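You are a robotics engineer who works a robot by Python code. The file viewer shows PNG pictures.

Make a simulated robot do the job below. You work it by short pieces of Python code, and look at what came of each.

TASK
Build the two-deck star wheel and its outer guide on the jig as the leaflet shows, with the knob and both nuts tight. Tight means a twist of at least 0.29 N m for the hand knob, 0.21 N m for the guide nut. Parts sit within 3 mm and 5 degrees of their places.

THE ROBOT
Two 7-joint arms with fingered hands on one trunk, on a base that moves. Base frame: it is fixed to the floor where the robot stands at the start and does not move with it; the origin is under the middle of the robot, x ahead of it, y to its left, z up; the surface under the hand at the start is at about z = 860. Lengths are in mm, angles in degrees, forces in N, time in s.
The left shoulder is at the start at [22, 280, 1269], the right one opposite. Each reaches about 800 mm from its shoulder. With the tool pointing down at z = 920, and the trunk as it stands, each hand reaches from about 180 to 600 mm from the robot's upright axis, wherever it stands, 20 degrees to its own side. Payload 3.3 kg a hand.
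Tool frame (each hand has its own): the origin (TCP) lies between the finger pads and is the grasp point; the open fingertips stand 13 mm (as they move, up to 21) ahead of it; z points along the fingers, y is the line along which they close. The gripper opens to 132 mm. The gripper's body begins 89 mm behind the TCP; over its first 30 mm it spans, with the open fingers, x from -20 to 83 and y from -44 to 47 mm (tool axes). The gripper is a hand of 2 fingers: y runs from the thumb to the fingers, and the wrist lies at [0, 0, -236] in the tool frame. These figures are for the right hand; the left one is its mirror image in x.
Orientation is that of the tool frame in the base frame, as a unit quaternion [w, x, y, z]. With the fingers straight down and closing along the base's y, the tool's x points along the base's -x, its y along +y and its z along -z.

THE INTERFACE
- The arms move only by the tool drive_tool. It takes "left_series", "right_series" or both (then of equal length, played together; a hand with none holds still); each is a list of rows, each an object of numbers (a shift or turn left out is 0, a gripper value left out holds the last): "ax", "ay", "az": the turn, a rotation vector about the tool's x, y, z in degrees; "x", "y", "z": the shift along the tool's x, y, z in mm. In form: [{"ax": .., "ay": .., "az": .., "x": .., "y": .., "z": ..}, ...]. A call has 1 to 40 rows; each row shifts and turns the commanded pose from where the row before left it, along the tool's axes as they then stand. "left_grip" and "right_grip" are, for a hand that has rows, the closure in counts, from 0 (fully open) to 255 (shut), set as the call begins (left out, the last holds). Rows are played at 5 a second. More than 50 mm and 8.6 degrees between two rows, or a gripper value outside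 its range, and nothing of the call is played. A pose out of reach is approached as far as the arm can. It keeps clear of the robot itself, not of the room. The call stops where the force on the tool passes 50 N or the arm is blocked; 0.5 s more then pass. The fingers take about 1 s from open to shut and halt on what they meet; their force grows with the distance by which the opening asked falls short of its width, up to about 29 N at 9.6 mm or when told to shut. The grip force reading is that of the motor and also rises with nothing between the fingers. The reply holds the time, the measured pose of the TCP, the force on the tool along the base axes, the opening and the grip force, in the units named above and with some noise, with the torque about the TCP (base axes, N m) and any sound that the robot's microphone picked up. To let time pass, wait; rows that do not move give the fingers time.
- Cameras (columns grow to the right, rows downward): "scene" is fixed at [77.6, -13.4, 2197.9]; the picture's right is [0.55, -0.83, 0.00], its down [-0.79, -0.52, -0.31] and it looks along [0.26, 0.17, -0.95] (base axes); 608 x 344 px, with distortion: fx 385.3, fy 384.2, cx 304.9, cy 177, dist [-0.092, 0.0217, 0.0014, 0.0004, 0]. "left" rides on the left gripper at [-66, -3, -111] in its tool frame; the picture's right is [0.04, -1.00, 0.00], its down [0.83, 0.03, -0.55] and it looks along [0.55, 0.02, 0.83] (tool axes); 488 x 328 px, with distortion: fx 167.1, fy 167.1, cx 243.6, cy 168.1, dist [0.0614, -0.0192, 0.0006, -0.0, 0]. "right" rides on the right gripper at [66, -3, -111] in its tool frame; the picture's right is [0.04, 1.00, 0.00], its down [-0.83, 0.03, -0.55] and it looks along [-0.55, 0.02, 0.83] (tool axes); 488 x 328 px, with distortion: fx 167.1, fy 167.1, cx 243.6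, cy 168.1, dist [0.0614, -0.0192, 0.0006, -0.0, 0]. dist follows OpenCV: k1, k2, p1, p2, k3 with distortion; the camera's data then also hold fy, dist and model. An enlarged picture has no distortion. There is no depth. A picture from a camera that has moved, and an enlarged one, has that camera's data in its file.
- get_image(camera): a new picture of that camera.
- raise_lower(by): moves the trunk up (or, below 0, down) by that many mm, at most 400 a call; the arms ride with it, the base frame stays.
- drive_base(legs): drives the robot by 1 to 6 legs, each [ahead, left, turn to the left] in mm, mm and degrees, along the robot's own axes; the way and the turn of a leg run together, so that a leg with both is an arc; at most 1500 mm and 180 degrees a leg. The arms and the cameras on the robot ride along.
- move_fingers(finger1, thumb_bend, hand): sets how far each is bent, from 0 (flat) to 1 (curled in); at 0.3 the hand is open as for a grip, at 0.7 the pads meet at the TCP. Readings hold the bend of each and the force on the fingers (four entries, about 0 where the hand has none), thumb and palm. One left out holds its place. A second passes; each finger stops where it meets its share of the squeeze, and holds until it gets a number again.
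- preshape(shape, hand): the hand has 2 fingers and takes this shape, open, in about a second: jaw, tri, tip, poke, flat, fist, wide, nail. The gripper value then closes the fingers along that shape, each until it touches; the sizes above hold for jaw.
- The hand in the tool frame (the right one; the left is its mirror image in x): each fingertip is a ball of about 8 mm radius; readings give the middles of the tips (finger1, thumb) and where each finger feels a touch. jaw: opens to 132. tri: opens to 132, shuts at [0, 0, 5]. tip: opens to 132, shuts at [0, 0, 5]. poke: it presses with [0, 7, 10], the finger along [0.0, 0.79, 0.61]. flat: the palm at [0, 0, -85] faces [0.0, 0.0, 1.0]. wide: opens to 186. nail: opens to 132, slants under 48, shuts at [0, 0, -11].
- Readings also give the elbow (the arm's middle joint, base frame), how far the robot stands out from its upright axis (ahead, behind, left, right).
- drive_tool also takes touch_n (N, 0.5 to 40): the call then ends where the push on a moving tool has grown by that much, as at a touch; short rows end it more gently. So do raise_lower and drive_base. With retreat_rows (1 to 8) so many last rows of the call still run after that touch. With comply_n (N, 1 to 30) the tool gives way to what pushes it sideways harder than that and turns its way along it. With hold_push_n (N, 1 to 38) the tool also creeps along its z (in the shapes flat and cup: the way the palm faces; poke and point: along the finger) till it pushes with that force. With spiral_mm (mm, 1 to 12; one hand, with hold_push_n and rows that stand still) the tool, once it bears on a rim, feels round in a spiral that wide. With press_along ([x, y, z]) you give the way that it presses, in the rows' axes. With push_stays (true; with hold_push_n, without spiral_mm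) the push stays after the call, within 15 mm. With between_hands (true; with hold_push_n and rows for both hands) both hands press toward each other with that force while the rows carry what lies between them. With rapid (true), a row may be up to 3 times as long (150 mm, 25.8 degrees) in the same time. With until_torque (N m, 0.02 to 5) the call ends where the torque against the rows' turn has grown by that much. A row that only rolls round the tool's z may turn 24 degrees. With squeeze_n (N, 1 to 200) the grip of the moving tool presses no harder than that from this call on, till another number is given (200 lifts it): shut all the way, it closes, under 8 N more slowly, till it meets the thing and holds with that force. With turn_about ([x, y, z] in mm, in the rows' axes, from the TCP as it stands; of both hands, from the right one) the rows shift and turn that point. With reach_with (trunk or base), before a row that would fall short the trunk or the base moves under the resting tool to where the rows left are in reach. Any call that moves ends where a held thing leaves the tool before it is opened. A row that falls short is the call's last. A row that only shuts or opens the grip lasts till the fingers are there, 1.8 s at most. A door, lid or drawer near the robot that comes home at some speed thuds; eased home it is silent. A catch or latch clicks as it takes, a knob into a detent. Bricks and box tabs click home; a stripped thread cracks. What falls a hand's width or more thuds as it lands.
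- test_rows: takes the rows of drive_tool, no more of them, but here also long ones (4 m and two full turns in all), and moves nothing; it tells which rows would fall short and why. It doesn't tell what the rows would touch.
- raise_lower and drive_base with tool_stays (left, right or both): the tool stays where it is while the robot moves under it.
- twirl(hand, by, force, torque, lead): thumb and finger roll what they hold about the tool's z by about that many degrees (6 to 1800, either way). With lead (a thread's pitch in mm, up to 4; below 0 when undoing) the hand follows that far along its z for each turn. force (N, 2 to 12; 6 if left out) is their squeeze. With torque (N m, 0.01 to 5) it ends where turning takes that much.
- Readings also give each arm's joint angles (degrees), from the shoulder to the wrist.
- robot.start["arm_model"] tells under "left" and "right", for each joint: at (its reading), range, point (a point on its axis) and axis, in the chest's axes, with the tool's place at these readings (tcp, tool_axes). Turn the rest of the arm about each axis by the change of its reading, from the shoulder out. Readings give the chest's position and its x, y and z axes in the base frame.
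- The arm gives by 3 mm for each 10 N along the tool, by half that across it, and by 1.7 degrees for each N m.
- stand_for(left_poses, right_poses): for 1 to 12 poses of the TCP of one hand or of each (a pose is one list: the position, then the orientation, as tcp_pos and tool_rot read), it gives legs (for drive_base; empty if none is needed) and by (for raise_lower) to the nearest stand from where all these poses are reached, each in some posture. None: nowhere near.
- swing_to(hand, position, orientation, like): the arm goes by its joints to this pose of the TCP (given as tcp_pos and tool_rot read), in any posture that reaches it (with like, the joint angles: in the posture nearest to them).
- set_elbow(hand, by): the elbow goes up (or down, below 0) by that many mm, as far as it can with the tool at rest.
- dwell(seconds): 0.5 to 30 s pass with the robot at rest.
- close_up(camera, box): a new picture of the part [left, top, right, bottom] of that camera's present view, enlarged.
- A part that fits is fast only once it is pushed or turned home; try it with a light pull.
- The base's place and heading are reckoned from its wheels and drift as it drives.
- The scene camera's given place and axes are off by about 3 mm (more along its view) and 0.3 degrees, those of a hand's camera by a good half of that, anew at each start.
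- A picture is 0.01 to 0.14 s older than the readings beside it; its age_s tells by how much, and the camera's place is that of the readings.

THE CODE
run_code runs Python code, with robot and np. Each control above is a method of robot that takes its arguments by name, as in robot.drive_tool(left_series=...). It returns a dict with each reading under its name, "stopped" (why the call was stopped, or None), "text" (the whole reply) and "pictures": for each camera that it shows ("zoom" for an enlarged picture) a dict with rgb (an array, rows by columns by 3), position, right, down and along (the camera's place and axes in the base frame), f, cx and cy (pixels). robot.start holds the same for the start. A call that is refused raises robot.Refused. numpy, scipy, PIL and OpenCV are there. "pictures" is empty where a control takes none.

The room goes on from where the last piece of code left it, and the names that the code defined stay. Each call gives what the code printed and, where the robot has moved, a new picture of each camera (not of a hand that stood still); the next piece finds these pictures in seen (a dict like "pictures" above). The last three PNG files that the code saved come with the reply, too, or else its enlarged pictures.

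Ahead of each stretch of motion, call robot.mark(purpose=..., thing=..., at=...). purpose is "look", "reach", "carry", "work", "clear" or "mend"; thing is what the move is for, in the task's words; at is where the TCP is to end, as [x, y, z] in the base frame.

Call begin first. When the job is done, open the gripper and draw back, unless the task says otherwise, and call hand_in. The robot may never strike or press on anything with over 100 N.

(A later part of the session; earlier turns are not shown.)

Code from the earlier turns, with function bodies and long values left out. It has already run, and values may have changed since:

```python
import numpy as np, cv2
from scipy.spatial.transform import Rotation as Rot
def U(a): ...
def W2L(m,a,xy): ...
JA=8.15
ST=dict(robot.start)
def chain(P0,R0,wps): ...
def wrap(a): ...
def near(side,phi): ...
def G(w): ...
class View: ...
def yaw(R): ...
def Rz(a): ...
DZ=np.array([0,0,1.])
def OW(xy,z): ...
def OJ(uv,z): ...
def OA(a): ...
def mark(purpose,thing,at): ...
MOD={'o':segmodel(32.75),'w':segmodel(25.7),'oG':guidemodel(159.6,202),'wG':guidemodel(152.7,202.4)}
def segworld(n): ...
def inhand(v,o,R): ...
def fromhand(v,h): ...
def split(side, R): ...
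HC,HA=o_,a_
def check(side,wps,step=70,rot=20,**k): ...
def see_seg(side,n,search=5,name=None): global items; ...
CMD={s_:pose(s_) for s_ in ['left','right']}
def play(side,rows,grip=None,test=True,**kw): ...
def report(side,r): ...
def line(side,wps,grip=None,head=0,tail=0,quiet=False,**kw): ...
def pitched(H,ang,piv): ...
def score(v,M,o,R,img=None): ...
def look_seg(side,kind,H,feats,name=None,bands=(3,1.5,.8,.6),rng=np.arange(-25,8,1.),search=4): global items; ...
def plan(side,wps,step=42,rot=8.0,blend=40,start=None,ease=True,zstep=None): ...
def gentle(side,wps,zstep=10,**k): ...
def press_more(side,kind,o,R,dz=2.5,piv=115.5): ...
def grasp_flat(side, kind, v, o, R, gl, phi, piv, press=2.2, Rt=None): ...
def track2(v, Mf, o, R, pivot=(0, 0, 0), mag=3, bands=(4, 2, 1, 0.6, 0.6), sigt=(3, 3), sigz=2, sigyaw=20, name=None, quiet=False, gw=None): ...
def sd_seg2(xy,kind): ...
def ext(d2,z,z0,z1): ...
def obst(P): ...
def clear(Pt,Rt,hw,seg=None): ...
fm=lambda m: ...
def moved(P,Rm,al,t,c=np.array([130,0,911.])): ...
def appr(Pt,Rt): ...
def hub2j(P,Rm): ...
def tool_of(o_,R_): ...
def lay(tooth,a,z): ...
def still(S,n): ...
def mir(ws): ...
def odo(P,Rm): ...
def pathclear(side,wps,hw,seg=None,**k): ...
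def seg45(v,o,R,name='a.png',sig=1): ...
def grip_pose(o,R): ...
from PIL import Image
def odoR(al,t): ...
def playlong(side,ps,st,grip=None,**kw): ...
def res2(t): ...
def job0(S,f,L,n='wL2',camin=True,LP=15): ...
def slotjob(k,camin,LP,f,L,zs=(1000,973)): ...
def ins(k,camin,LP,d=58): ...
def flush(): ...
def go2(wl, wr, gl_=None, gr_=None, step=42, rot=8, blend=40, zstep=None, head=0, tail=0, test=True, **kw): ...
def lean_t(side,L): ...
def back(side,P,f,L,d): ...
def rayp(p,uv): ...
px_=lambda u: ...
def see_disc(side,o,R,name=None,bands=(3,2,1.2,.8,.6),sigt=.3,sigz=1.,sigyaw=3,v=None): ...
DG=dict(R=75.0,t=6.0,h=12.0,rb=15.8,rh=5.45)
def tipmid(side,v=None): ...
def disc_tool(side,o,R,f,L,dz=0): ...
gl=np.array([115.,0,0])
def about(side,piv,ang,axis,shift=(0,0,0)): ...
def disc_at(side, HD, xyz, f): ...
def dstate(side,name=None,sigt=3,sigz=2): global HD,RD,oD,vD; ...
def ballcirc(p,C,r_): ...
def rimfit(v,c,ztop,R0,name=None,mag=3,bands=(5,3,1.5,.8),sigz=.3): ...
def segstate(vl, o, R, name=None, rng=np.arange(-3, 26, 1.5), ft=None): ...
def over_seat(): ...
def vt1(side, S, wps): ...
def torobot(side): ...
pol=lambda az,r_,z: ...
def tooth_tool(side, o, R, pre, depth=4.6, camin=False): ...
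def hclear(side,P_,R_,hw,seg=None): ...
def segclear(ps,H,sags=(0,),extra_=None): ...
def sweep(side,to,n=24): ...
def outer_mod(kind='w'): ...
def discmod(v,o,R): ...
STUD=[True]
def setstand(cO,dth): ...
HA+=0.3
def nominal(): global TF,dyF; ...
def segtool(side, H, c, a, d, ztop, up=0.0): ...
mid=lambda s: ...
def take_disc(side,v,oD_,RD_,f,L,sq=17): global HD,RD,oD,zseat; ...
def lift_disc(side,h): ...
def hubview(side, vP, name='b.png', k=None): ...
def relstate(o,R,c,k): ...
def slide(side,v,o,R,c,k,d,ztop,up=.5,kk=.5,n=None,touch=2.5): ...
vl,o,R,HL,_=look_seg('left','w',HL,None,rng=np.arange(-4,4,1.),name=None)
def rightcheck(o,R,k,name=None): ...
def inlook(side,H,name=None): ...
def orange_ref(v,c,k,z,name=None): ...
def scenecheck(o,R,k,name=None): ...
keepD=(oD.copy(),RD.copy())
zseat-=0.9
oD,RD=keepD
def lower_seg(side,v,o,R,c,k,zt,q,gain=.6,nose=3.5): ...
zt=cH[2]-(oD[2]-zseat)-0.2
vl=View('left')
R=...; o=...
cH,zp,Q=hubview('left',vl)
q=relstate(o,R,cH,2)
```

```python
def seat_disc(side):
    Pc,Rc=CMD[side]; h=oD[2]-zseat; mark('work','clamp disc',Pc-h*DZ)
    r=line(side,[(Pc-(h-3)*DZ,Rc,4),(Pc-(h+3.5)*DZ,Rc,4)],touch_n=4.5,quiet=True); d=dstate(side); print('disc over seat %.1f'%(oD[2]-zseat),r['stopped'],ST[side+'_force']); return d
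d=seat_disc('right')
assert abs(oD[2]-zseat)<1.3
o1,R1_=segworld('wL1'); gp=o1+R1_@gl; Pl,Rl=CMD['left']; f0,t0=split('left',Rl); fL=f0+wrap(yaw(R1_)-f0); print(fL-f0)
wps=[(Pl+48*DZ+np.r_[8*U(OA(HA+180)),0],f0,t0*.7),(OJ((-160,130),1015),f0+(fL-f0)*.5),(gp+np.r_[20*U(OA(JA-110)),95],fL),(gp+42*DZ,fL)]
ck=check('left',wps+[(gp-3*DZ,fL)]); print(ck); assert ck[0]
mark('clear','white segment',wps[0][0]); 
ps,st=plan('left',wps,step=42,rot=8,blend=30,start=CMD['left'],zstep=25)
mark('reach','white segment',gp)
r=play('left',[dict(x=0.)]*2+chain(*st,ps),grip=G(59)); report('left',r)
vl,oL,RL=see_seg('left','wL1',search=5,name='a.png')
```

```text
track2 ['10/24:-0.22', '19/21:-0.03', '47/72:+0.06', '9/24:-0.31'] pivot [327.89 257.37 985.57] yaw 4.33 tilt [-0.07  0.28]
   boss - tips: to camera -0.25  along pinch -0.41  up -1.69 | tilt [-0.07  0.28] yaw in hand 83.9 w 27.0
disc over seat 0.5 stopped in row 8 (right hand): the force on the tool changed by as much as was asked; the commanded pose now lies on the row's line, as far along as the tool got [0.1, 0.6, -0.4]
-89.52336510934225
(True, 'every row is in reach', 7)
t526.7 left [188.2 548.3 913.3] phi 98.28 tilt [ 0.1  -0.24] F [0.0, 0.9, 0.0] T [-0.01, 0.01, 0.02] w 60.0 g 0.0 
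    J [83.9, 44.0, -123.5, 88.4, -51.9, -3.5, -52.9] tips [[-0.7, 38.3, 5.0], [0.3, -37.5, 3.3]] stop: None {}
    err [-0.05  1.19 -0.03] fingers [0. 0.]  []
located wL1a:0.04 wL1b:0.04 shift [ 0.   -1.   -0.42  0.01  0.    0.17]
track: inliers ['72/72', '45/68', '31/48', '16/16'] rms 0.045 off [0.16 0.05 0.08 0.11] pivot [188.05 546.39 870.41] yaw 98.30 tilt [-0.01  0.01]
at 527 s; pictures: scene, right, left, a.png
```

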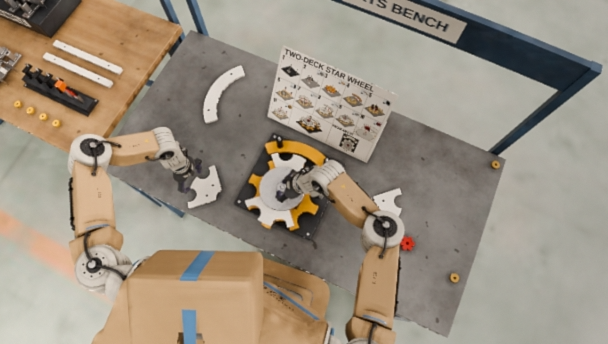

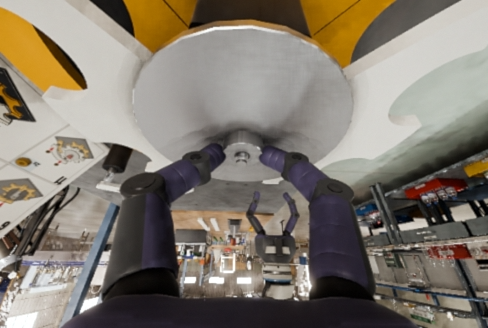

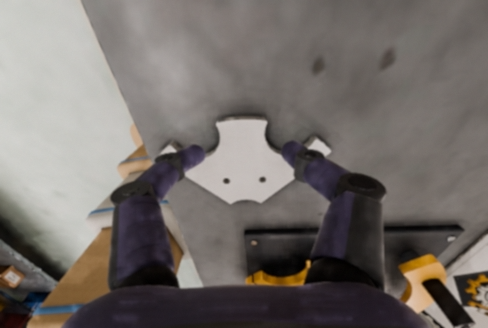

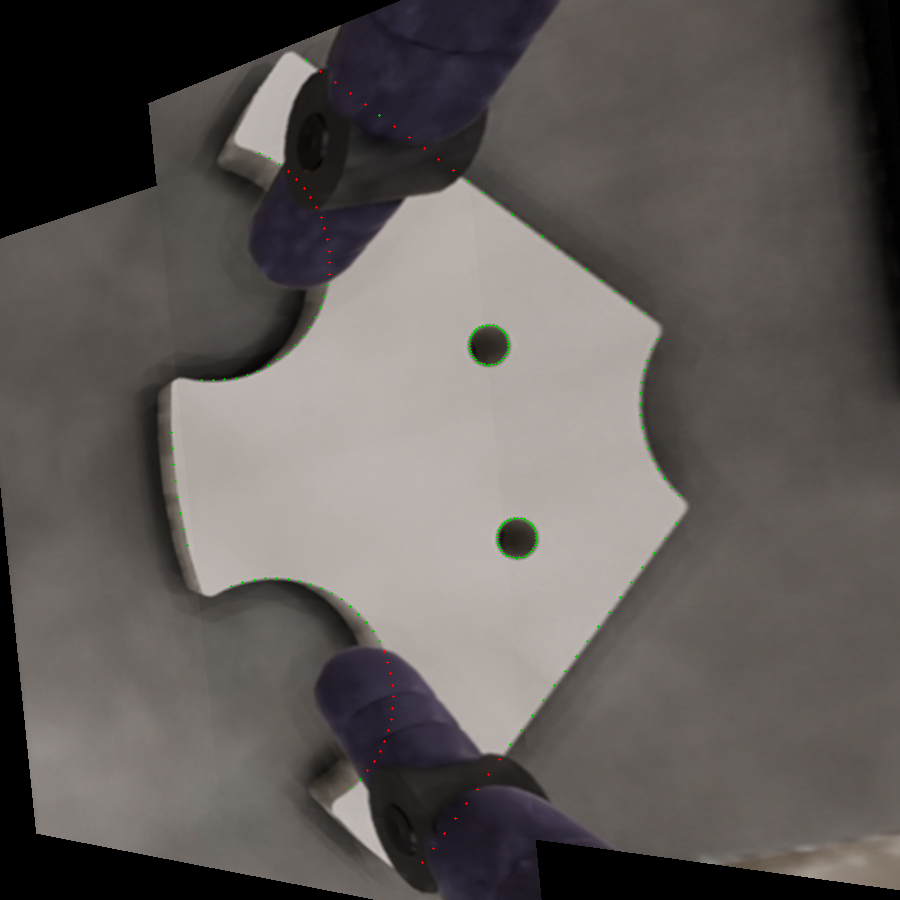

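```python
WHITE=[0,2]; obst0=obst
def obst(P):
    D=obst0(P); D['white']=np.min([ext(sd_seg2((P@Rz(90*k))[...,:2],'w'),P[...,2],961.2,971.2) for k in WHITE],0); return D
vl,o,R,HL=grasp_flat('left','w',vl,oL,RL,gl,near('left',yaw(RL)),(115.5,0,0))
gz=(HL[0]+HL[1]@gl)[2]
if gz>3.2: vl,o,R,HL=press_more('left','w',o,R,dz=min(2.5,gz-1.5))
gz=(HL[0]+HL[1]@gl)[2]; assert gz<3.4
Pc,Rc=CMD['left']; f0,t0=split('left',Rc)
mark('carry','white segment',OJ((0,115),975))
r=gentle('left',[(Pc+14*DZ,f0,lean_t('left',-3)),(Pc+55*DZ,f0,lean_t('left',-7))],zstep=10,step=22,rot=2.4,blend=10)
vl,o,R,HL,_=look_seg('left','w',HL,None,rng=np.arange(-14,14,1.)); print('nose-down',np.degrees(np.arcsin(R[2,0])))
setstand((328.2,256.0),0); nominal()
f0,t0=split('left',CMD['left'][1]); Pe,fe,te=segtool('left',HL,OW(HC,0),OA(HA+90),70,986,up=2.5); print(Pe,fe-f0,te)
wl=[(OJ((-60,275),982),f0+(fe-f0)*.6,t0+(te-t0)*.6),(Pe,fe,te)]
pl,st=plan('left',wl,step=16,rot=2.4,blend=40,start=CMD['left'],zstep=10); c=segclear(pl,HL,(0,8,20)); print(len(pl),c); assert min(c[k] for k in('post','disc','block','deck','white','guide'))>8
r=playlong('left',pl,st)
vl,o,R,HL,_=look_seg('left','w',HL,None,rng=np.arange(-10,10,1.)); print('nose-down',np.degrees(np.arcsin(R[2,0])))
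d=dstate('right'); cH,zp,Q=hubview('left',vl); q=relstate(o,R,cH,1); print('disc over seat %.1f'%(oD[2]-zseat))
```

```text
t529.4 left [188.4 544.6 874.3] phi 98.19 tilt [-0.06 -0.25] F [0.0, -0.1, 2.6] T [0.01, 0.06, 0.02] w 60.0 g 0.1 
    J [77.8, 40.7, -123.8, 81.4, -47.2, -3.5, -55.2] tips [[-0.7, 38.3, 5.0], [0.3, -37.5, 3.3]] stop: stopped in row 9 (left hand): the force on the tool changed by as much as was asked; the commanded pose now lies on the row's line, as far along as the tool got {}
    err [0. 0. 0.] fingers [1.9 0. ]  []
track: inliers ['72/72', '47/68', '36/48', '16/16'] rms 0.043 off [0.13 0.   0.05 0.06] pivot [188.48 545.91 870.83] yaw 98.19 tilt [-0.03 -0.05]
grip point in tool [-0.37  0.18  3.68]
t532.0 left [188.9 545.6 873.6] phi 98.19 tilt [ 0.01 -0.16] F [0.4, 1.1, 0.4] T [-0.03, 0.03, 0.05] w 39.8 g 29.3 
    J [77.7, 40.7, -123.8, 81.5, -47.1, -3.7, -55.2] tips [[0.2, 30.0, 4.2], [-0.1, -24.0, 4.0]] stop: None {}
    err [ 0.34  0.39 -0.29] fingers [27.6 26.6] [0.18, 0.15, 0.49] []
[[-0.2, 25.2, 5.6], [1.4, -19.2, 4.1]]
track: inliers ['72/72', '30/68', '35/48', '16/16'] rms 0.055 off [ 0.13 -0.06  0.04  0.03] pivot [185.33 544.42 870.97] yaw 99.07 tilt [-0.26 -0.15]
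grip point [1.04 3.34 2.68]
t533.9 left [187.9 546.6 929.1] phi 98.20 tilt [ 1.04 -6.65] F [0.3, 0.1, -0.7] T [0.07, -0.02, -0.01] w 39.8 g 28.8 
    J [85.1, 49.0, -121.2, 88.7, -51.1, 2.9, -57.7] tips [[0.2, 30.0, 4.2], [-0.1, -24.0, 4.0]] stop: None {}
    err [-0.66  1.21  0.4 ] fingers [27.3 26.5]  []
track: inliers ['72/72', '29/68', '33/48', '16/16'] rms 0.054 off [ 0.19 -0.08  0.09  0.04] pivot [184.7  544.75 926.49] yaw 99.05 tilt [-0.69  0.5 ]
   sag in hand [6.17 0.52] grip point [0.59 3.35 2.54]
nose-down -0.5988076309019055
[307.57 441.25 985.9 ] -1.6374021045319296 [-0.48  8.67]
15 {'guide': 64.1, 'deck': 32.5, 'block': 23.5, 'hub': 70.1, 'post': 80.7, 'white': 50.3, 'disc': 16.5, 'low': 888.0}
t537.7 left [307.8 440.8 985.8] phi 96.62 tilt [ 0.58 -8.63] F [-0.1, 1.0, -1.7] T [0.03, 0.0, 0.01] w 39.8 g 29.1 
    J [89.1, 23.5, -114.7, 69.4, -60.7, 14.5, -50.4] tips [[0.2, 30.0, 4.2], [-0.1, -24.0, 4.0]] stop: None {}
    err [ 0.23 -0.45 -0.1 ] fingers [27.3 26.5]  []
track: inliers ['72/72', '39/68', '34/48', '16/16'] rms 0.069 off [ 0.2  -0.18  0.13  0.07] pivot [305.08 439.2  983.19] yaw 97.09 tilt [-0.07  0.3 ]
   sag in hand [8.33 0.47] grip point [0.72 3.23 2.77]
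nose-down -0.30844625455595304
track2 ['11/24:-0.11', '18/21:-0.03', '46/72:+0.04', '10/24:-0.25'] pivot [327.86 257.68 985.41] yaw 3.71 tilt [-0.03  0.23]
   boss - tips: to camera -0.40  along pinch -0.37  up -2.07 | tilt [-0.03  0.23] yaw in hand 83.3 w 26.6
track2 ['42/57:+0.00', '33/39:+0.01'] pivot [328.02 254.27 977.7 ] yaw 3.63 tilt [-0.08  0.39]
hub [328.03 254.23] pin tips 969.0 disc bottom 970.7 disc tilt [-0.08  0.39]
segment: out 70.89 side -0.73 yaw -0.31 | top at holes 983.5 nose 983.7 tooth 983.2 roll -0.0
disc over seat 0.3
at 538 s; pictures: scene, left, 5157_zoom.png, 5158_zoom.png, 5159_zoom.png
```

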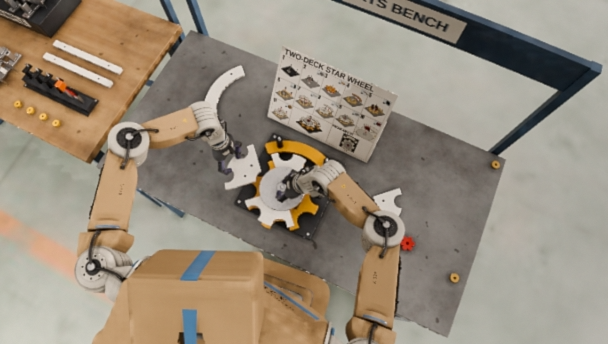

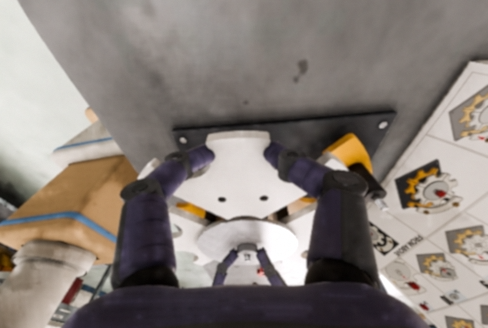

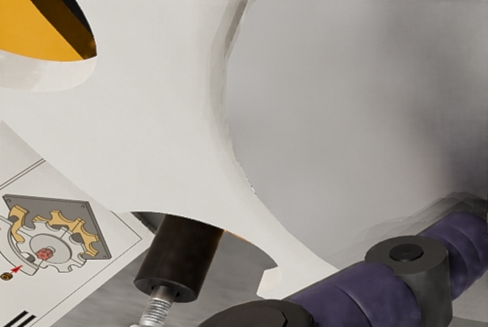

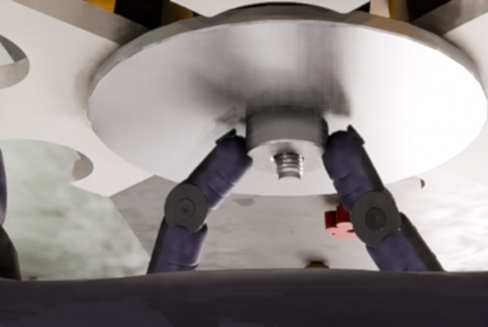

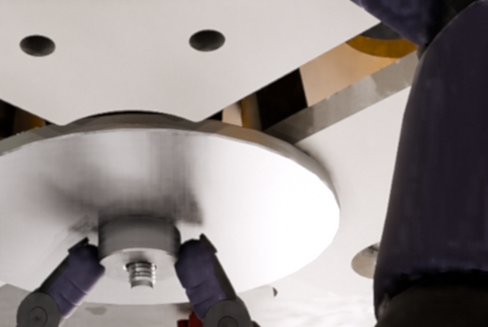

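```python
zseat=oD[2]-0.2; cseat=cH.copy(); Pc,Rc=CMD['right']; print(vD.P-Pc)
mark('work','clamp disc',vD.P+14*DZ)
r=line('right',[(np.r_[Pc[:2],vD.P[2]+14.6],Rc,6)],tail=2); d=dstate('right'); print('disc over seat %.1f'%(oD[2]-zseat))
vl,o,R,HL,_=look_seg('left','w',HL,None,rng=None)
cH,zp,Q=hubview('left',vl,k=1); q=relstate(o,R,cH,1); print('rise by left',cH[2]-cseat[2])
p=vl.z(cH,2.2); Image.fromarray(p['rgb']).resize((976,656),Image.LANCZOS).save('a.png')
```

```text
[0.08 0.06 0.08]
t539.4 right [ 327.9  253.1 1006.2] phi -79.53 tilt [-4.78 26.4 ] F [0.2, -0.3, -3.0] T [-0.03, 0.01, -0.01] w 26.6 g 16.8 
    J [76.3, 2.5, -92.8, 67.4, -55.3, -1.1, -23.2] tips [[0.0, 18.5, 4.5], [0.0, -22.0, 4.4]] stop: None {}
    err [ 0.01 -1.84 -0.33] fingers [15.4 15.2] [-0.22, -0.4, -2.95] []
track2 ['24/24:+0.10', '11/21:-0.22', '47/72:+0.02', '21/24:-0.06'] pivot [327.91 254.68 999.56] yaw 3.48 tilt [-0.46 -0.4 ]
   boss - tips: to camera 0.94  along pinch -0.26  up -2.25 | tilt [-0.46 -0.4 ] yaw in hand 83.1 w 26.6
disc over seat 14.3
track: inliers ['72/72', '32/68', '33/48', '16/16'] rms 0.068 off [ 0.21 -0.07  0.06  0.13] pivot [304.29 439.59 983.48] yaw 97.06 tilt [0.01 0.13]
   sag in hand [8.44 0.45] grip point [0.78 3.2  2.72]
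track2 ['41/57:+0.00', '36/39:+0.02'] pivot [328.66 254.12 992.42] yaw 3.04 tilt [-0.44  0.08]
pin 2 off (radial, sideways) [ 1.88 -0.16] r 3.28 e 0.09
pin 3 off (radial, sideways) [ 2.38 -0.27] r 2.85 e 0.16
hub [328.72 254.12] pin tips 969.7 disc bottom 985.4 disc tilt [-0.44  0.08]
segment: out 71.57 side 0.70 yaw -0.34 | top at holes 983.6 nose 983.7 tooth 983.5 roll 0.0
rise by left 14.716006880991245
at 539 s; pictures: scene, right, b.png, a.png
```

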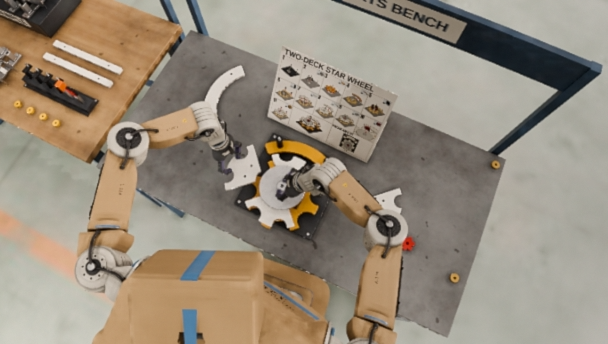

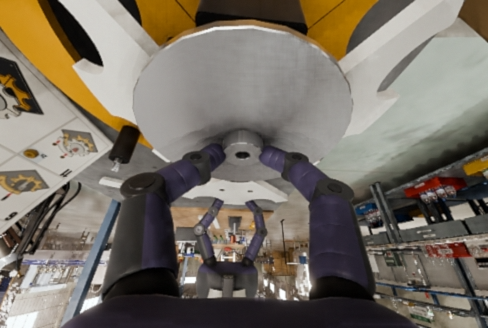

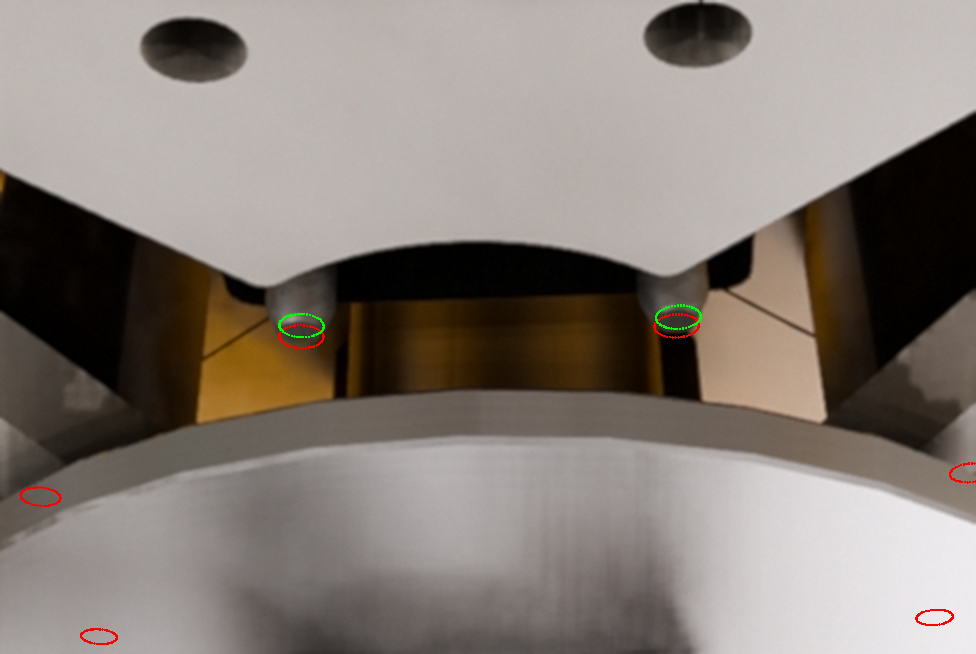

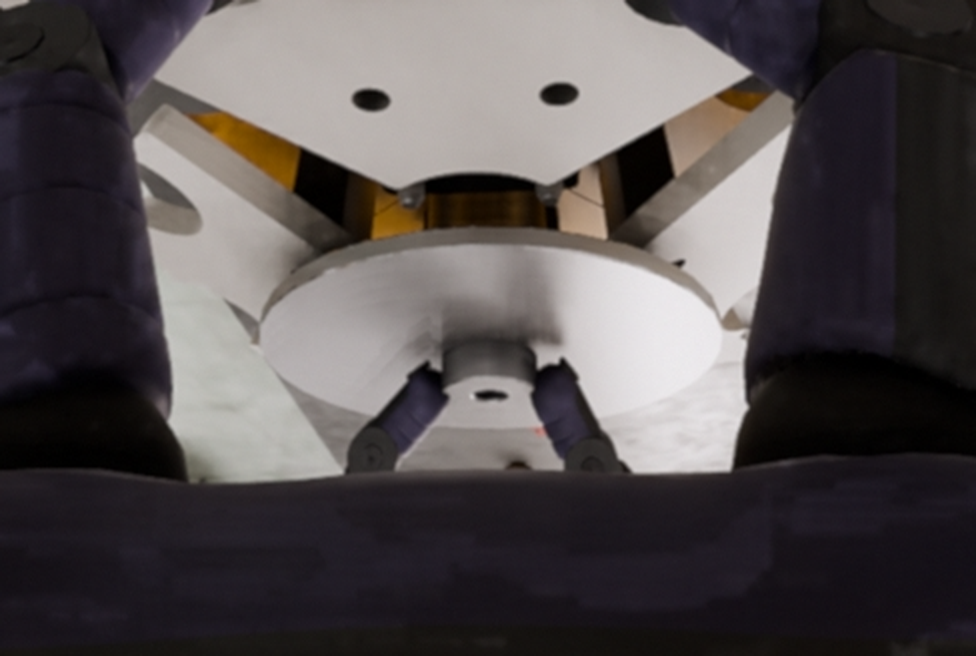

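```python
mark('carry','white segment',OW(HC+115*U(HA+90),972))
r=slide('left',vl,o,R,cH,1,18,zp+13.0,up=0.8); assert r['stopped'] is None
vl,o,R,HL,_=look_seg('left','w',HL,None,rng=np.arange(-4,4,1.),name=None)
d=dstate('right'); cH,zp,Q=hubview('left',vl); q=relstate(o,R,cH,1)
r=slide('left',vl,o,R,cH,1,0.8,zp+12.5,up=0.3,kk=0.3); 
vl,o,R=inlook('left',HL,'a.png'); d=dstate('right'); cH,zp,Q=hubview('left',vl); q=relstate(o,R,cH,1); print('by hold:',end=''); relstate(*fromhand(vl,HL),cH,1); q2=scenecheck(o,R,1,'b.png')
```

```text
t542.2 left [315.1 387.9 984.4] phi 97.10 tilt [ 0.88 -9.01] F [0.1, -0.4, -1.3] T [0.03, 0.01, 0.01] w 39.9 g 29.0 
    J [87.7, 18.1, -111.9, 70.6, -61.3, 11.5, -43.8] tips [[0.1, 28.4, 4.4], [-0.1, -24.0, 4.0]] stop: None {}
    err [ 0.42 -0.15  0.02] fingers [27.4 26.7]  []
track: inliers ['67/72', '31/68', '20/48', '1/16'] rms 0.071 off [ 0.03 -0.    0.01  0.01] pivot [312.54 386.25 981.81] yaw 97.55 tilt [-0.26  0.43]
   sag in hand [8.6  0.38] grip point [0.95 3.12 2.93]
track2 ['21/24:+0.07', '11/21:-0.11', '53/72:+0.04', '20/24:-0.06'] pivot [328.05 254.46 999.47] yaw 3.32 tilt [-0.46 -0.36]
   boss - tips: to camera 0.92  along pinch -0.26  up -2.25 | tilt [-0.46 -0.36] yaw in hand 82.9 w 26.6
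track2 ['45/60:+0.00', '36/36:+0.00'] pivot [329.11 253.92 992.65] yaw 3.38 tilt [-0.56  0.14]
hub [329.18 253.9 ] pin tips 970.0 disc bottom 985.7 disc tilt [-0.56  0.14]
segment: out 17.89 side -0.68 yaw 0.16 | top at holes 982.3 nose 982.6 tooth 981.8 roll -0.2
t543.6 left [316.9 371.6 984.7] phi 96.65 tilt [ 0.29 -9.29] F [-0.4, -0.1, -0.7] T [0.06, -0.01, 0.05] w 39.9 g 29.2 
    J [87.4, 15.7, -111.5, 69.5, -61.8, 11.9, -42.9] tips [[0.1, 28.4, 4.4], [-0.1, -24.0, 4.0]] stop: None {}
    err [-0.13  0.6  -0.2 ] fingers [27.4 26.6]  []
track2 ['35/68:+0.00', '6/24:+0.01'] pivot [314.35 369.14 982.15] yaw 96.86 tilt [0.38 0.3 ]
track2 ['22/24:+0.07', '11/21:-0.22', '54/72:+0.03', '21/24:-0.06'] pivot [328.11 254.5  999.42] yaw 3.35 tilt [-0.46 -0.36]
   boss - tips: to camera 0.89  along pinch -0.26  up -2.26 | tilt [-0.46 -0.36] yaw in hand 82.9 w 26.6
track2 ['44/60:-0.01', '36/36:+0.01'] pivot [329.47 254.36 992.68] yaw 3.34 tilt [-0.5   0.14]
hub [329.53 254.34] pin tips 970.1 disc bottom 985.7 disc tilt [-0.5   0.14]
segment: out 0.79 side 0.80 yaw -0.53 | top at holes 982.4 nose 982.6 tooth 982.1 roll 0.4
by hold:segment: out 0.87 side 0.71 yaw -0.38 | top at holes 982.9 nose 983.3 tooth 982.2 roll 0.4
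track2 ['24/54:-0.11', '9/42:-0.55'] pivot [346.6  248.01 991.72] yaw 2.68 tilt [-0.31 -0.1 ]
track2 ['55/68:+0.01', '24/24:+0.09'] pivot [333.87 348.23 981.52] yaw 96.30 tilt [0.35 0.27]
scene sees: segment: out 1.02 side 1.30 yaw -0.38 | top at holes 981.7 nose 981.8 tooth 981.5 roll 0.4
at 544 s; pictures: scene, left, a.png, b.png
```

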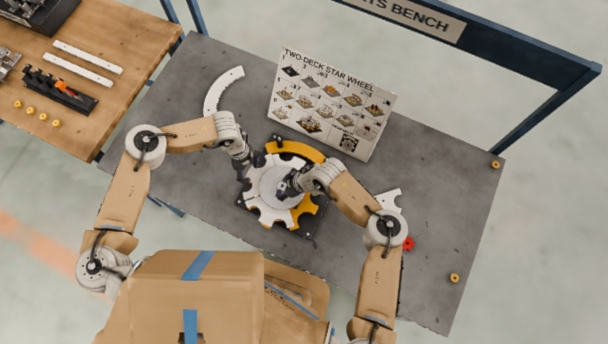

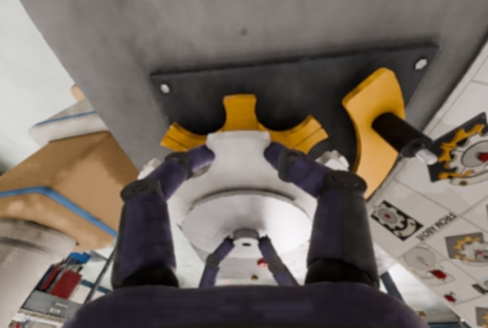

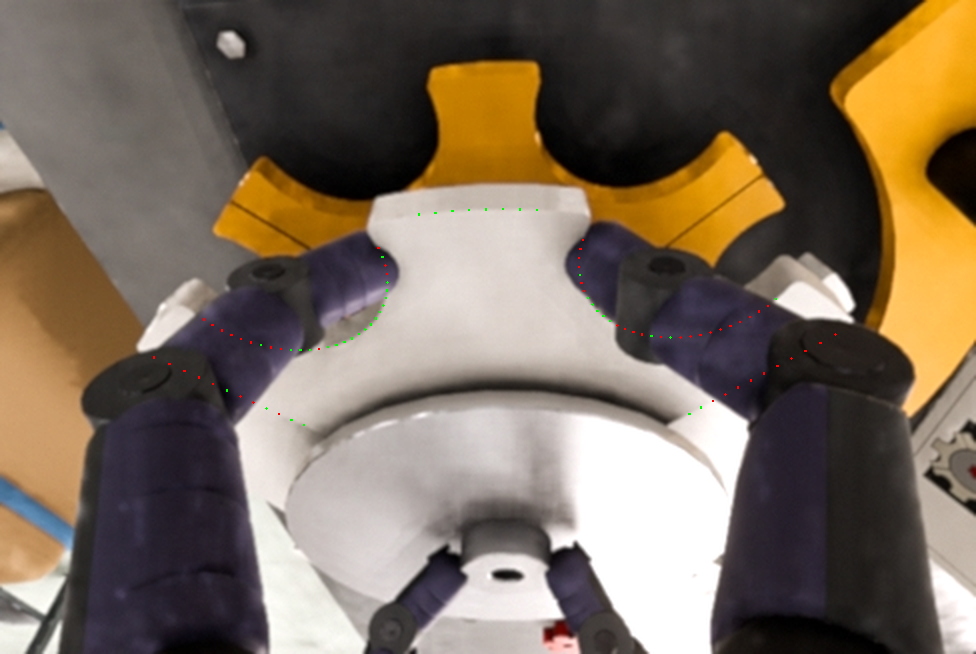

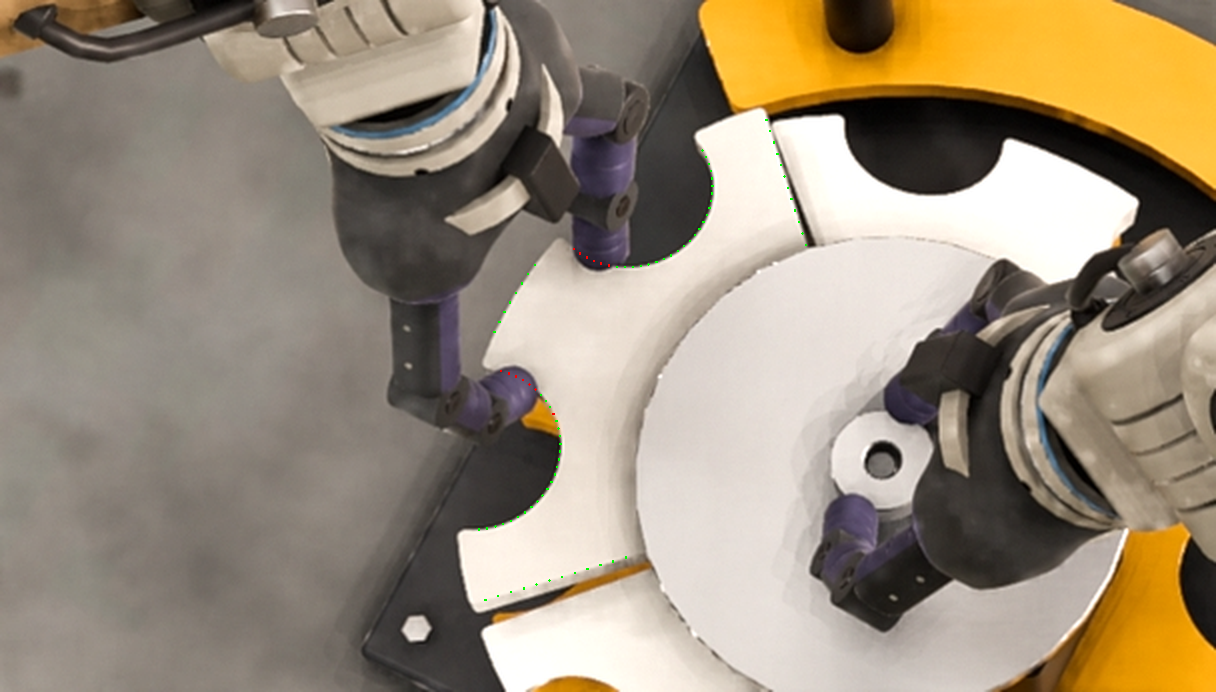

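```python
def lower_seg(side,v,o,R,c,k,zt,q,gain=.6,nose=3.5,out=.4):
    a=OA(HA+90*k); u_=np.r_[U(a),0]; s_=np.r_[U(a+90),0]; ax=np.cross(DZ,u_); gp=o+R@[115.3,0,-3]; dyw=-wrap(yaw(R)-a)*.7
    sh=(out-q[0])*gain*u_+(-q[1]*gain+57*np.radians(dyw))*s_; h=(o+R@gl)[2]-zt; print('down',h)
    def W(ang,dz): P_,R_=about(side,gp,ang,ax,sh-dz*DZ); return P_,Rz(dyw)@R_
    return line(side,[(*W(0,1.5),1),(*W(-.5,h-4),3),(*W(-nose,h),2)],touch_n=3.5,tail=1)
def seated(side,H,name='a.png'):
    v=View(side); o,R=track2(v,lambda *a_:MOD['w'],*fromhand(v,H),pivot=(115,0,0),sigt=(.3,5),sigz=.4,sigyaw=.3,bands=(4,3,2,1.2,.8,.6),name=name); return v,o,R
zt=zp+1.2; mark('work','white segment',vl.P-11*DZ)
r=lower_seg('left',vl,o,R,cH,1,zt,q)
vl,o,R=seated('left',HL); d=dstate('right'); cH,zp,Q=hubview('left',vl); q=relstate(o,R,cH,1)
```

```text
down 10.874757245138994
t545.2 left [316.2 369.4 974. ] phi 97.27 tilt [-0.04 -5.76] F [0.2, 1.1, 0.3] T [-0.03, -0.06, 0.03] w 39.9 g 28.4 
    J [86.6, 12.5, -112.8, 67.3, -62.9, 9.9, -41.3] tips [[0.5, 30.0, 4.3], [-0.1, -24.0, 4.0]] stop: None {}
    err [-1.15 -1.37 -0.08] fingers [27.7 26.9]  []
track2 ['34/72:-0.07', '22/68:-0.03', '2/48:-0.30', '0/16:-0.67'] pivot [312.06 368.53 971.11] yaw 97.65 tilt [-0.04  0.37]
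track2 ['23/24:+0.08', '12/21:-0.06', '50/72:+0.05', '19/24:-0.06'] pivot [328.05 254.43 999.45] yaw 3.36 tilt [-0.45 -0.34]
   boss - tips: to camera 0.95  along pinch -0.28  up -2.26 | tilt [-0.45 -0.34] yaw in hand 82.9 w 26.6
track2 ['40/60:+0.02', '33/36:+0.01'] pivot [329.38 252.93 992.43] yaw 3.52 tilt [-0.56  0.09]
hub [329.45 252.92] pin tips 969.8 disc bottom 985.4 disc tilt [-0.56  0.09]
segment: out 1.88 side 2.11 yaw 0.26 | top at holes 971.5 nose 971.7 tooth 971.1 roll 0.0
at 545 s; pictures: scene, left, a.png
```

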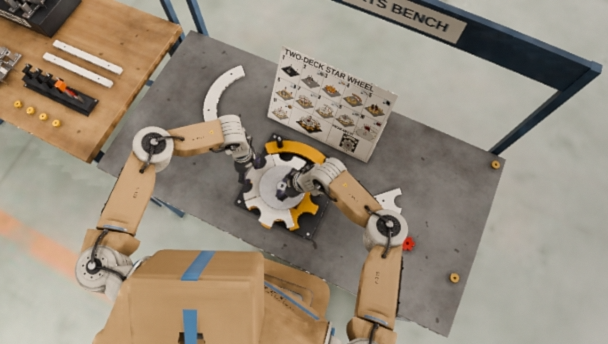

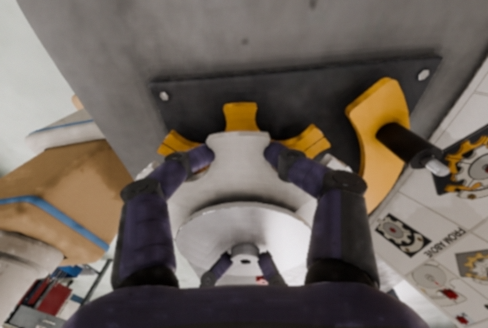

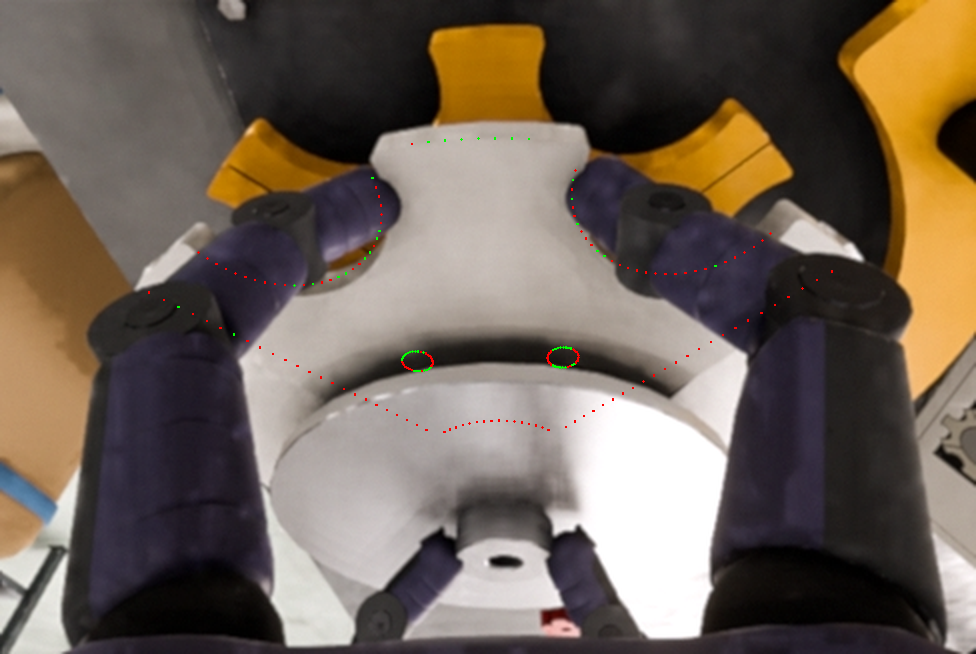

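```python
def inlook2(side,H,name=None,rng=np.arange(-14,14,1.),v=None):
    v=v or View(side); o0,R0=fromhand(v,H); piv=np.array([115.3,0,-2.5]); Mm=outer_mod(); p=v.z(o0+R0@[100,0,0],1.6); best=[]
    for pit in rng:
        Rq=R0@Rot.from_euler('y',pit,degrees=True).as_matrix(); oq=o0+R0@piv-Rq@piv; best.append((score(v,Mm,oq,Rq,p),pit))
    pit=max(best)[1]; Rq=R0@Rot.from_euler('y',pit,degrees=True).as_matrix(); oq=o0+R0@piv-Rq@piv
    o,R=track2(v,lambda *a_:Mm,oq,Rq,pivot=piv,sigt=(.5,3),sigz=.4,sigyaw=.5,bands=(2,1.2,.8,.6),name=name); print('pitch change',pit); return v,o,R
vl,o,R=inlook2('left',HL,'a.png',v=vl); q=relstate(o,R,cH,1); q2=scenecheck(o,R,1,'b.png')
```

```text
track2 ['32/68:-0.02', '10/24:+0.01'] pivot [313.89 367.69 968.41] yaw 97.79 tilt [-0.74  7.14]
pitch change 10.0
segment: out 1.28 side 0.26 yaw 0.40 | top at holes 978.0 nose 982.7 tooth 970.9 roll 0.2
track2 ['23/54:-0.14', '10/42:-0.57'] pivot [346.65 247.91 991.75] yaw 2.93 tilt [-0.28 -0.06]
track2 ['56/68:+0.08', '12/24:+0.31'] pivot [334.03 348.48 971.78] yaw 96.93 tilt [-0.68  7.11]
scene sees: segment: out 1.68 side 0.69 yaw 0.26 | top at holes 977.0 nose 981.6 tooth 969.9 roll 0.2
at 545 s; pictures: a.png, b.png
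```

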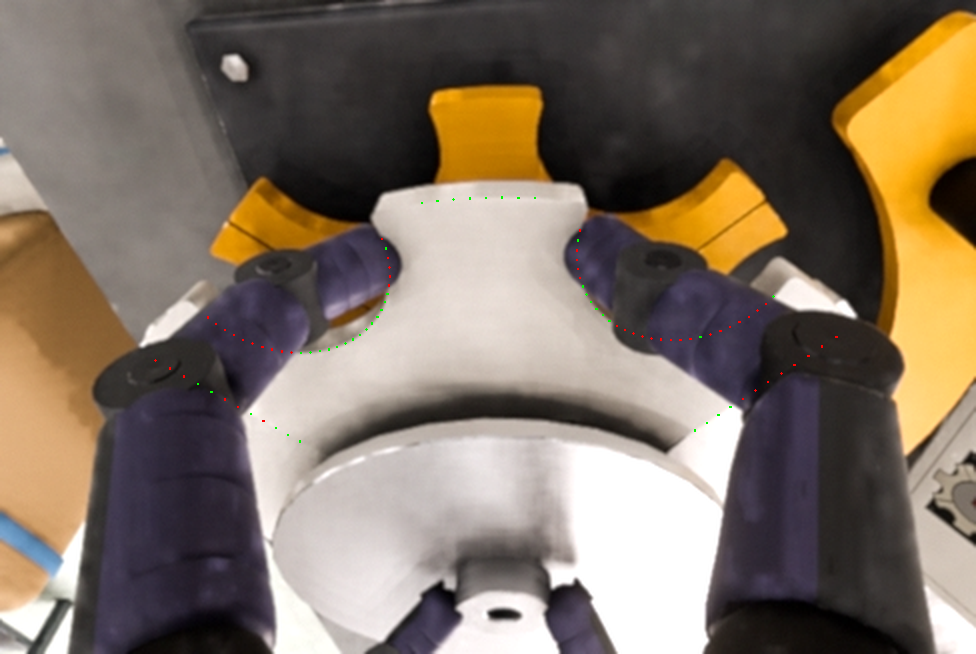

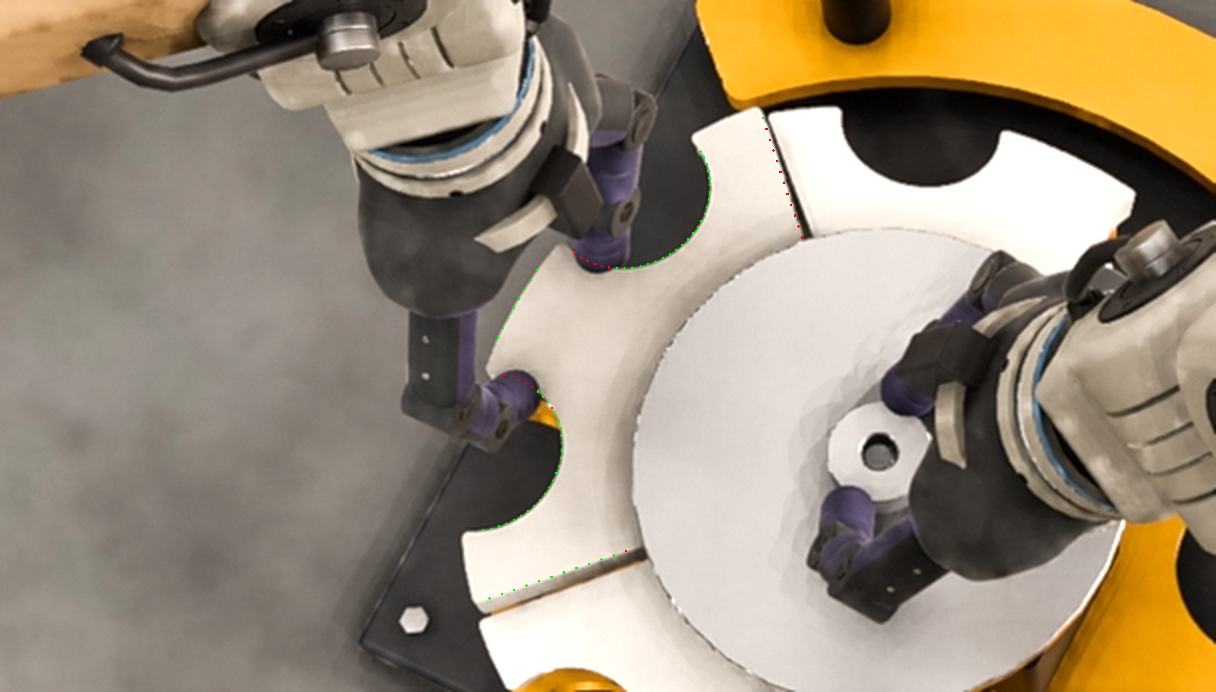

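```python
HL=inhand(vl,o,R)
u_=np.r_[U(yaw(R)),0]; ax=np.cross(DZ,u_); gp=o+R@[115.3,0,-2]
r=line('left',[(*about('left',gp,-2.5,ax,1.0*u_),1),(*about('left',gp,-8,ax,1.2*u_),3)],touch_n=4,tail=2)
vl,o,R=inlook2('left',HL,'a.png',rng=np.arange(-6,12,1.)); d=dstate('right'); cH,zp,Q=hubview('left',vl); q=relstate(o,R,cH,1)
```

```text
t546.6 left [317.  371.  974.1] phi 97.04 tilt [-0.88  2.46] F [0.0, 1.9, 0.9] T [-0.01, -0.04, 0.01] w 39.8 g 28.7 
    J [88.1, 4.9, -117.5, 64.2, -66.2, 8.6, -36.8] tips [[0.3, 28.7, 4.1], [-0.1, -24.0, 4.0]] stop: None {}
    err [-0.    0.5   0.13] fingers [27.9 26.4] [-0.9, 2.62, 0.57] []
track2 ['36/68:-0.03', '14/24:-0.01'] pivot [314.17 369.27 968.43] yaw 97.53 tilt [-0.11  0.08]
pitch change 1.0
track2 ['22/24:+0.06', '11/21:-0.25', '51/72:+0.05', '19/24:-0.06'] pivot [328.02 254.46 999.4 ] yaw 3.29 tilt [-0.43 -0.37]
   boss - tips: to camera 0.92  along pinch -0.27  up -2.28 | tilt [-0.43 -0.37] yaw in hand 82.9 w 26.6
track2 ['15/63:-0.03', '31/33:-0.02'] pivot [328.83 253.89 991.7 ] yaw 2.98 tilt [-0.04 -0.26]
hub [328.84 253.93] pin tips 969.1 disc bottom 984.7 disc tilt [-0.04 -0.26]
segment: out 0.97 side -0.43 yaw 0.14 | top at holes 971.0 nose 971.1 tooth 970.9 roll -0.1
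at 547 s; pictures: scene, left, a.png
```

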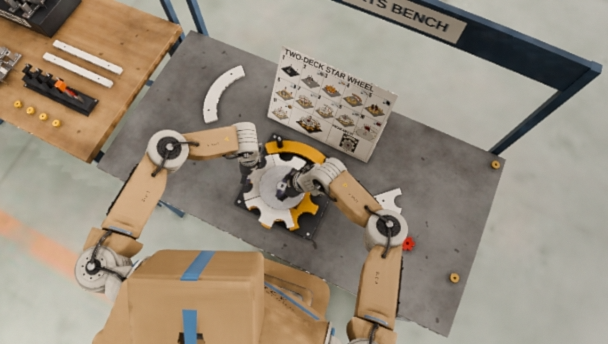

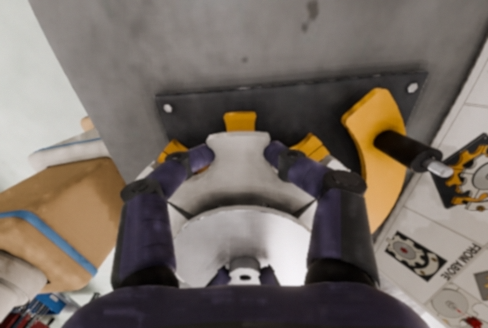

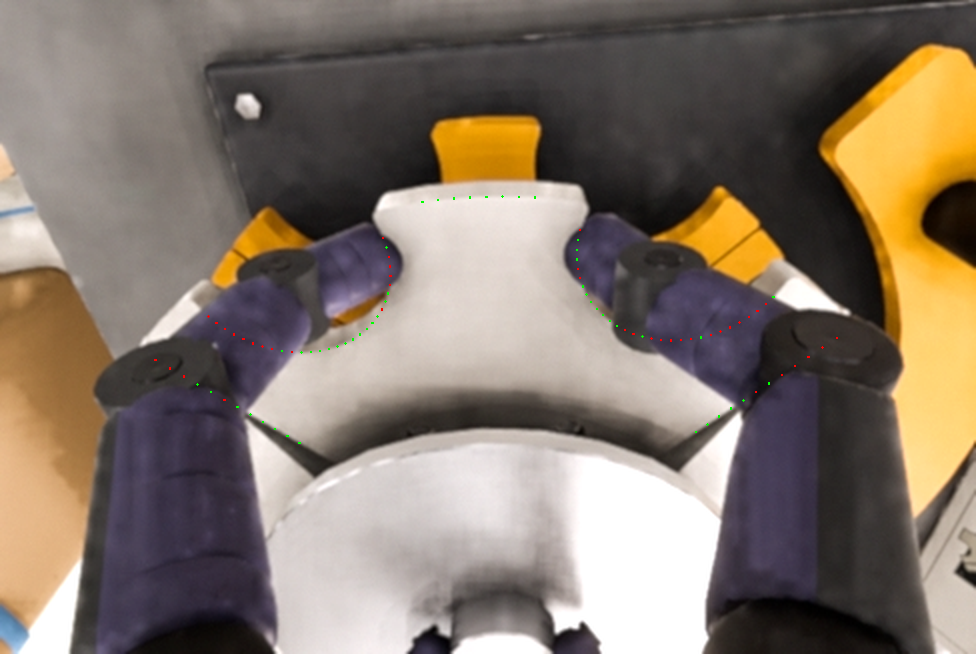

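```python
WHITE=[0,1,2]
d=seat_disc('right'); assert abs(oD[2]-zseat)<1.3
oDs=oD.copy()
Pl,Rl=CMD['left']; fl,tl=split('left',Rl); Pr,Rr=CMD['right']; fr,tr=split('right',Rr)
o1,R1_=segworld('wR'); gp=o1+R1_@gl; fR=fr+wrap(yaw(R1_)-fr); fH=fl+wrap(OA(JA+92)-fl); LH=-26
P1,R1=disc_tool('left',np.r_[cH[:2],989.3],np.eye(3),fH,LH)
wl=[(Pl+55*DZ,fl,tl),(P1+58*DZ+np.r_[45*U(fH),0],fH,lean_t('left',-18)),(P1+24*DZ,fH,lean_t('left',LH))]
wr=[(Pr+42*DZ,fr,tr),(OJ((45,-170),1030),fr,tr*.6),(gp+np.r_[-20*U(yaw(R1_)),100],fR,(0,0)),(gp+42*DZ,fR,(0,0))]
print(go2(wl,wr,step=36,blend=25,zstep=24,head=2,test='only')); print(check('right',wr+[(gp-3*DZ,fR)]),check('left',wl+[(P1-3*DZ,fH,lean_t('left',LH))]))
mark('reach','white segment and clamp disc',gp)
r=go2(wl,wr,G(52),G(52),step=36,blend=25,zstep=24,head=2,tail=1,squeeze_n=200)
vr,oR,RR=see_seg('right','wR',search=6,name='a.png')
STUD[0]=True; vH,oD,RD=see_disc('left',np.r_[cH[:2],989.3],Rz(3.3),'b.png',sigt=.2,sigz=1.5,sigyaw=6,bands=(4,2,1.2,.8,.6))
```

```text
track2 ['12/24:+0.05', '17/21:+0.02', '43/72:+0.00', '12/24:-0.20'] pivot [326.89 257.54 985.42] yaw 3.50 tilt [0.08 0.27]
   boss - tips: to camera -0.23  along pinch -0.57  up -2.01 | tilt [0.08 0.27] yaw in hand 83.1 w 27.0
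disc over seat 0.2 stopped in row 8 (right hand): the force on the tool changed by as much as was asked; the commanded pose now lies on the row's line, as far along as the tool got [0.7, -0.9, -0.5]
(19, 'every row is in reach\nleft fingertips at the last pose, as now bent (base frame): [[300.0, 249.0, 1010.0], [352.0, 259.0, 1010.0]]\nright fingertips at the last pose, as now bent (base frame): [[483.0, -108.0, 908.0], [524.0, -103.0, 909.0]]')
(False, 'right hand would fall short: row 8 (row 8: joint 3 at its end (1 is at the shoulder); short by 11.0 mm and 0.0 degrees; another posture of the arm reaches the last pose; with reach_with the robot look', 8) (True, 'every row is in reach', 3)
t554.8 left [ 328.   256.9 1012.4] phi 100.94 tilt [  4.66 -24.71] F [0.5, -0.2, 0.0] T [-0.02, 0.01, -0.01] w 51.3 g 0.1 
    J [82.9, 16.0, -101.3, 76.5, -53.7, 10.7, -32.8] tips [[0.1, 33.4, 4.9], [-0.1, -34.4, 5.0]] stop: None {}
    err [-0.44  0.91 -1.41] fingers [0. 0.]  []
t554.8 right [ 505.1 -106.3  910.8] phi -82.62 tilt [-0.16 -0.01] F [-0.5, 0.1, 0.1] T [0.0, 0.01, -0.03] w 52.3 g 0.0 
    J [74.2, 10.1, -129.2, 19.6, -56.6, 31.1, -57.0] tips [[-0.1, 34.5, 4.5], [0.2, -33.5, 4.2]] stop: None {}
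    err [ 2.9  -0.81 -2.52] fingers [0.1 0.1]  []
located wRa:0.02 wRb:0.02 shift [ 2.08  1.75 -0.18 -0.   -0.    0.09]
track: inliers ['72/72', '43/68', '33/48', '16/16'] rms 0.066 off [ 0.06 -0.03  0.    0.01] pivot [ 504.4  -104.36  871.22] yaw -82.57 tilt [-0.04  0.06]
track2 ['0/0:+9.00', '17/21:+0.01', '58/72:+0.01', '16/24:+0.01'] pivot [327.99 255.83 984.41] yaw 3.13 tilt [-0.02  0.3 ]
at 555 s; pictures: scene, right, left, a.png, b.png
```

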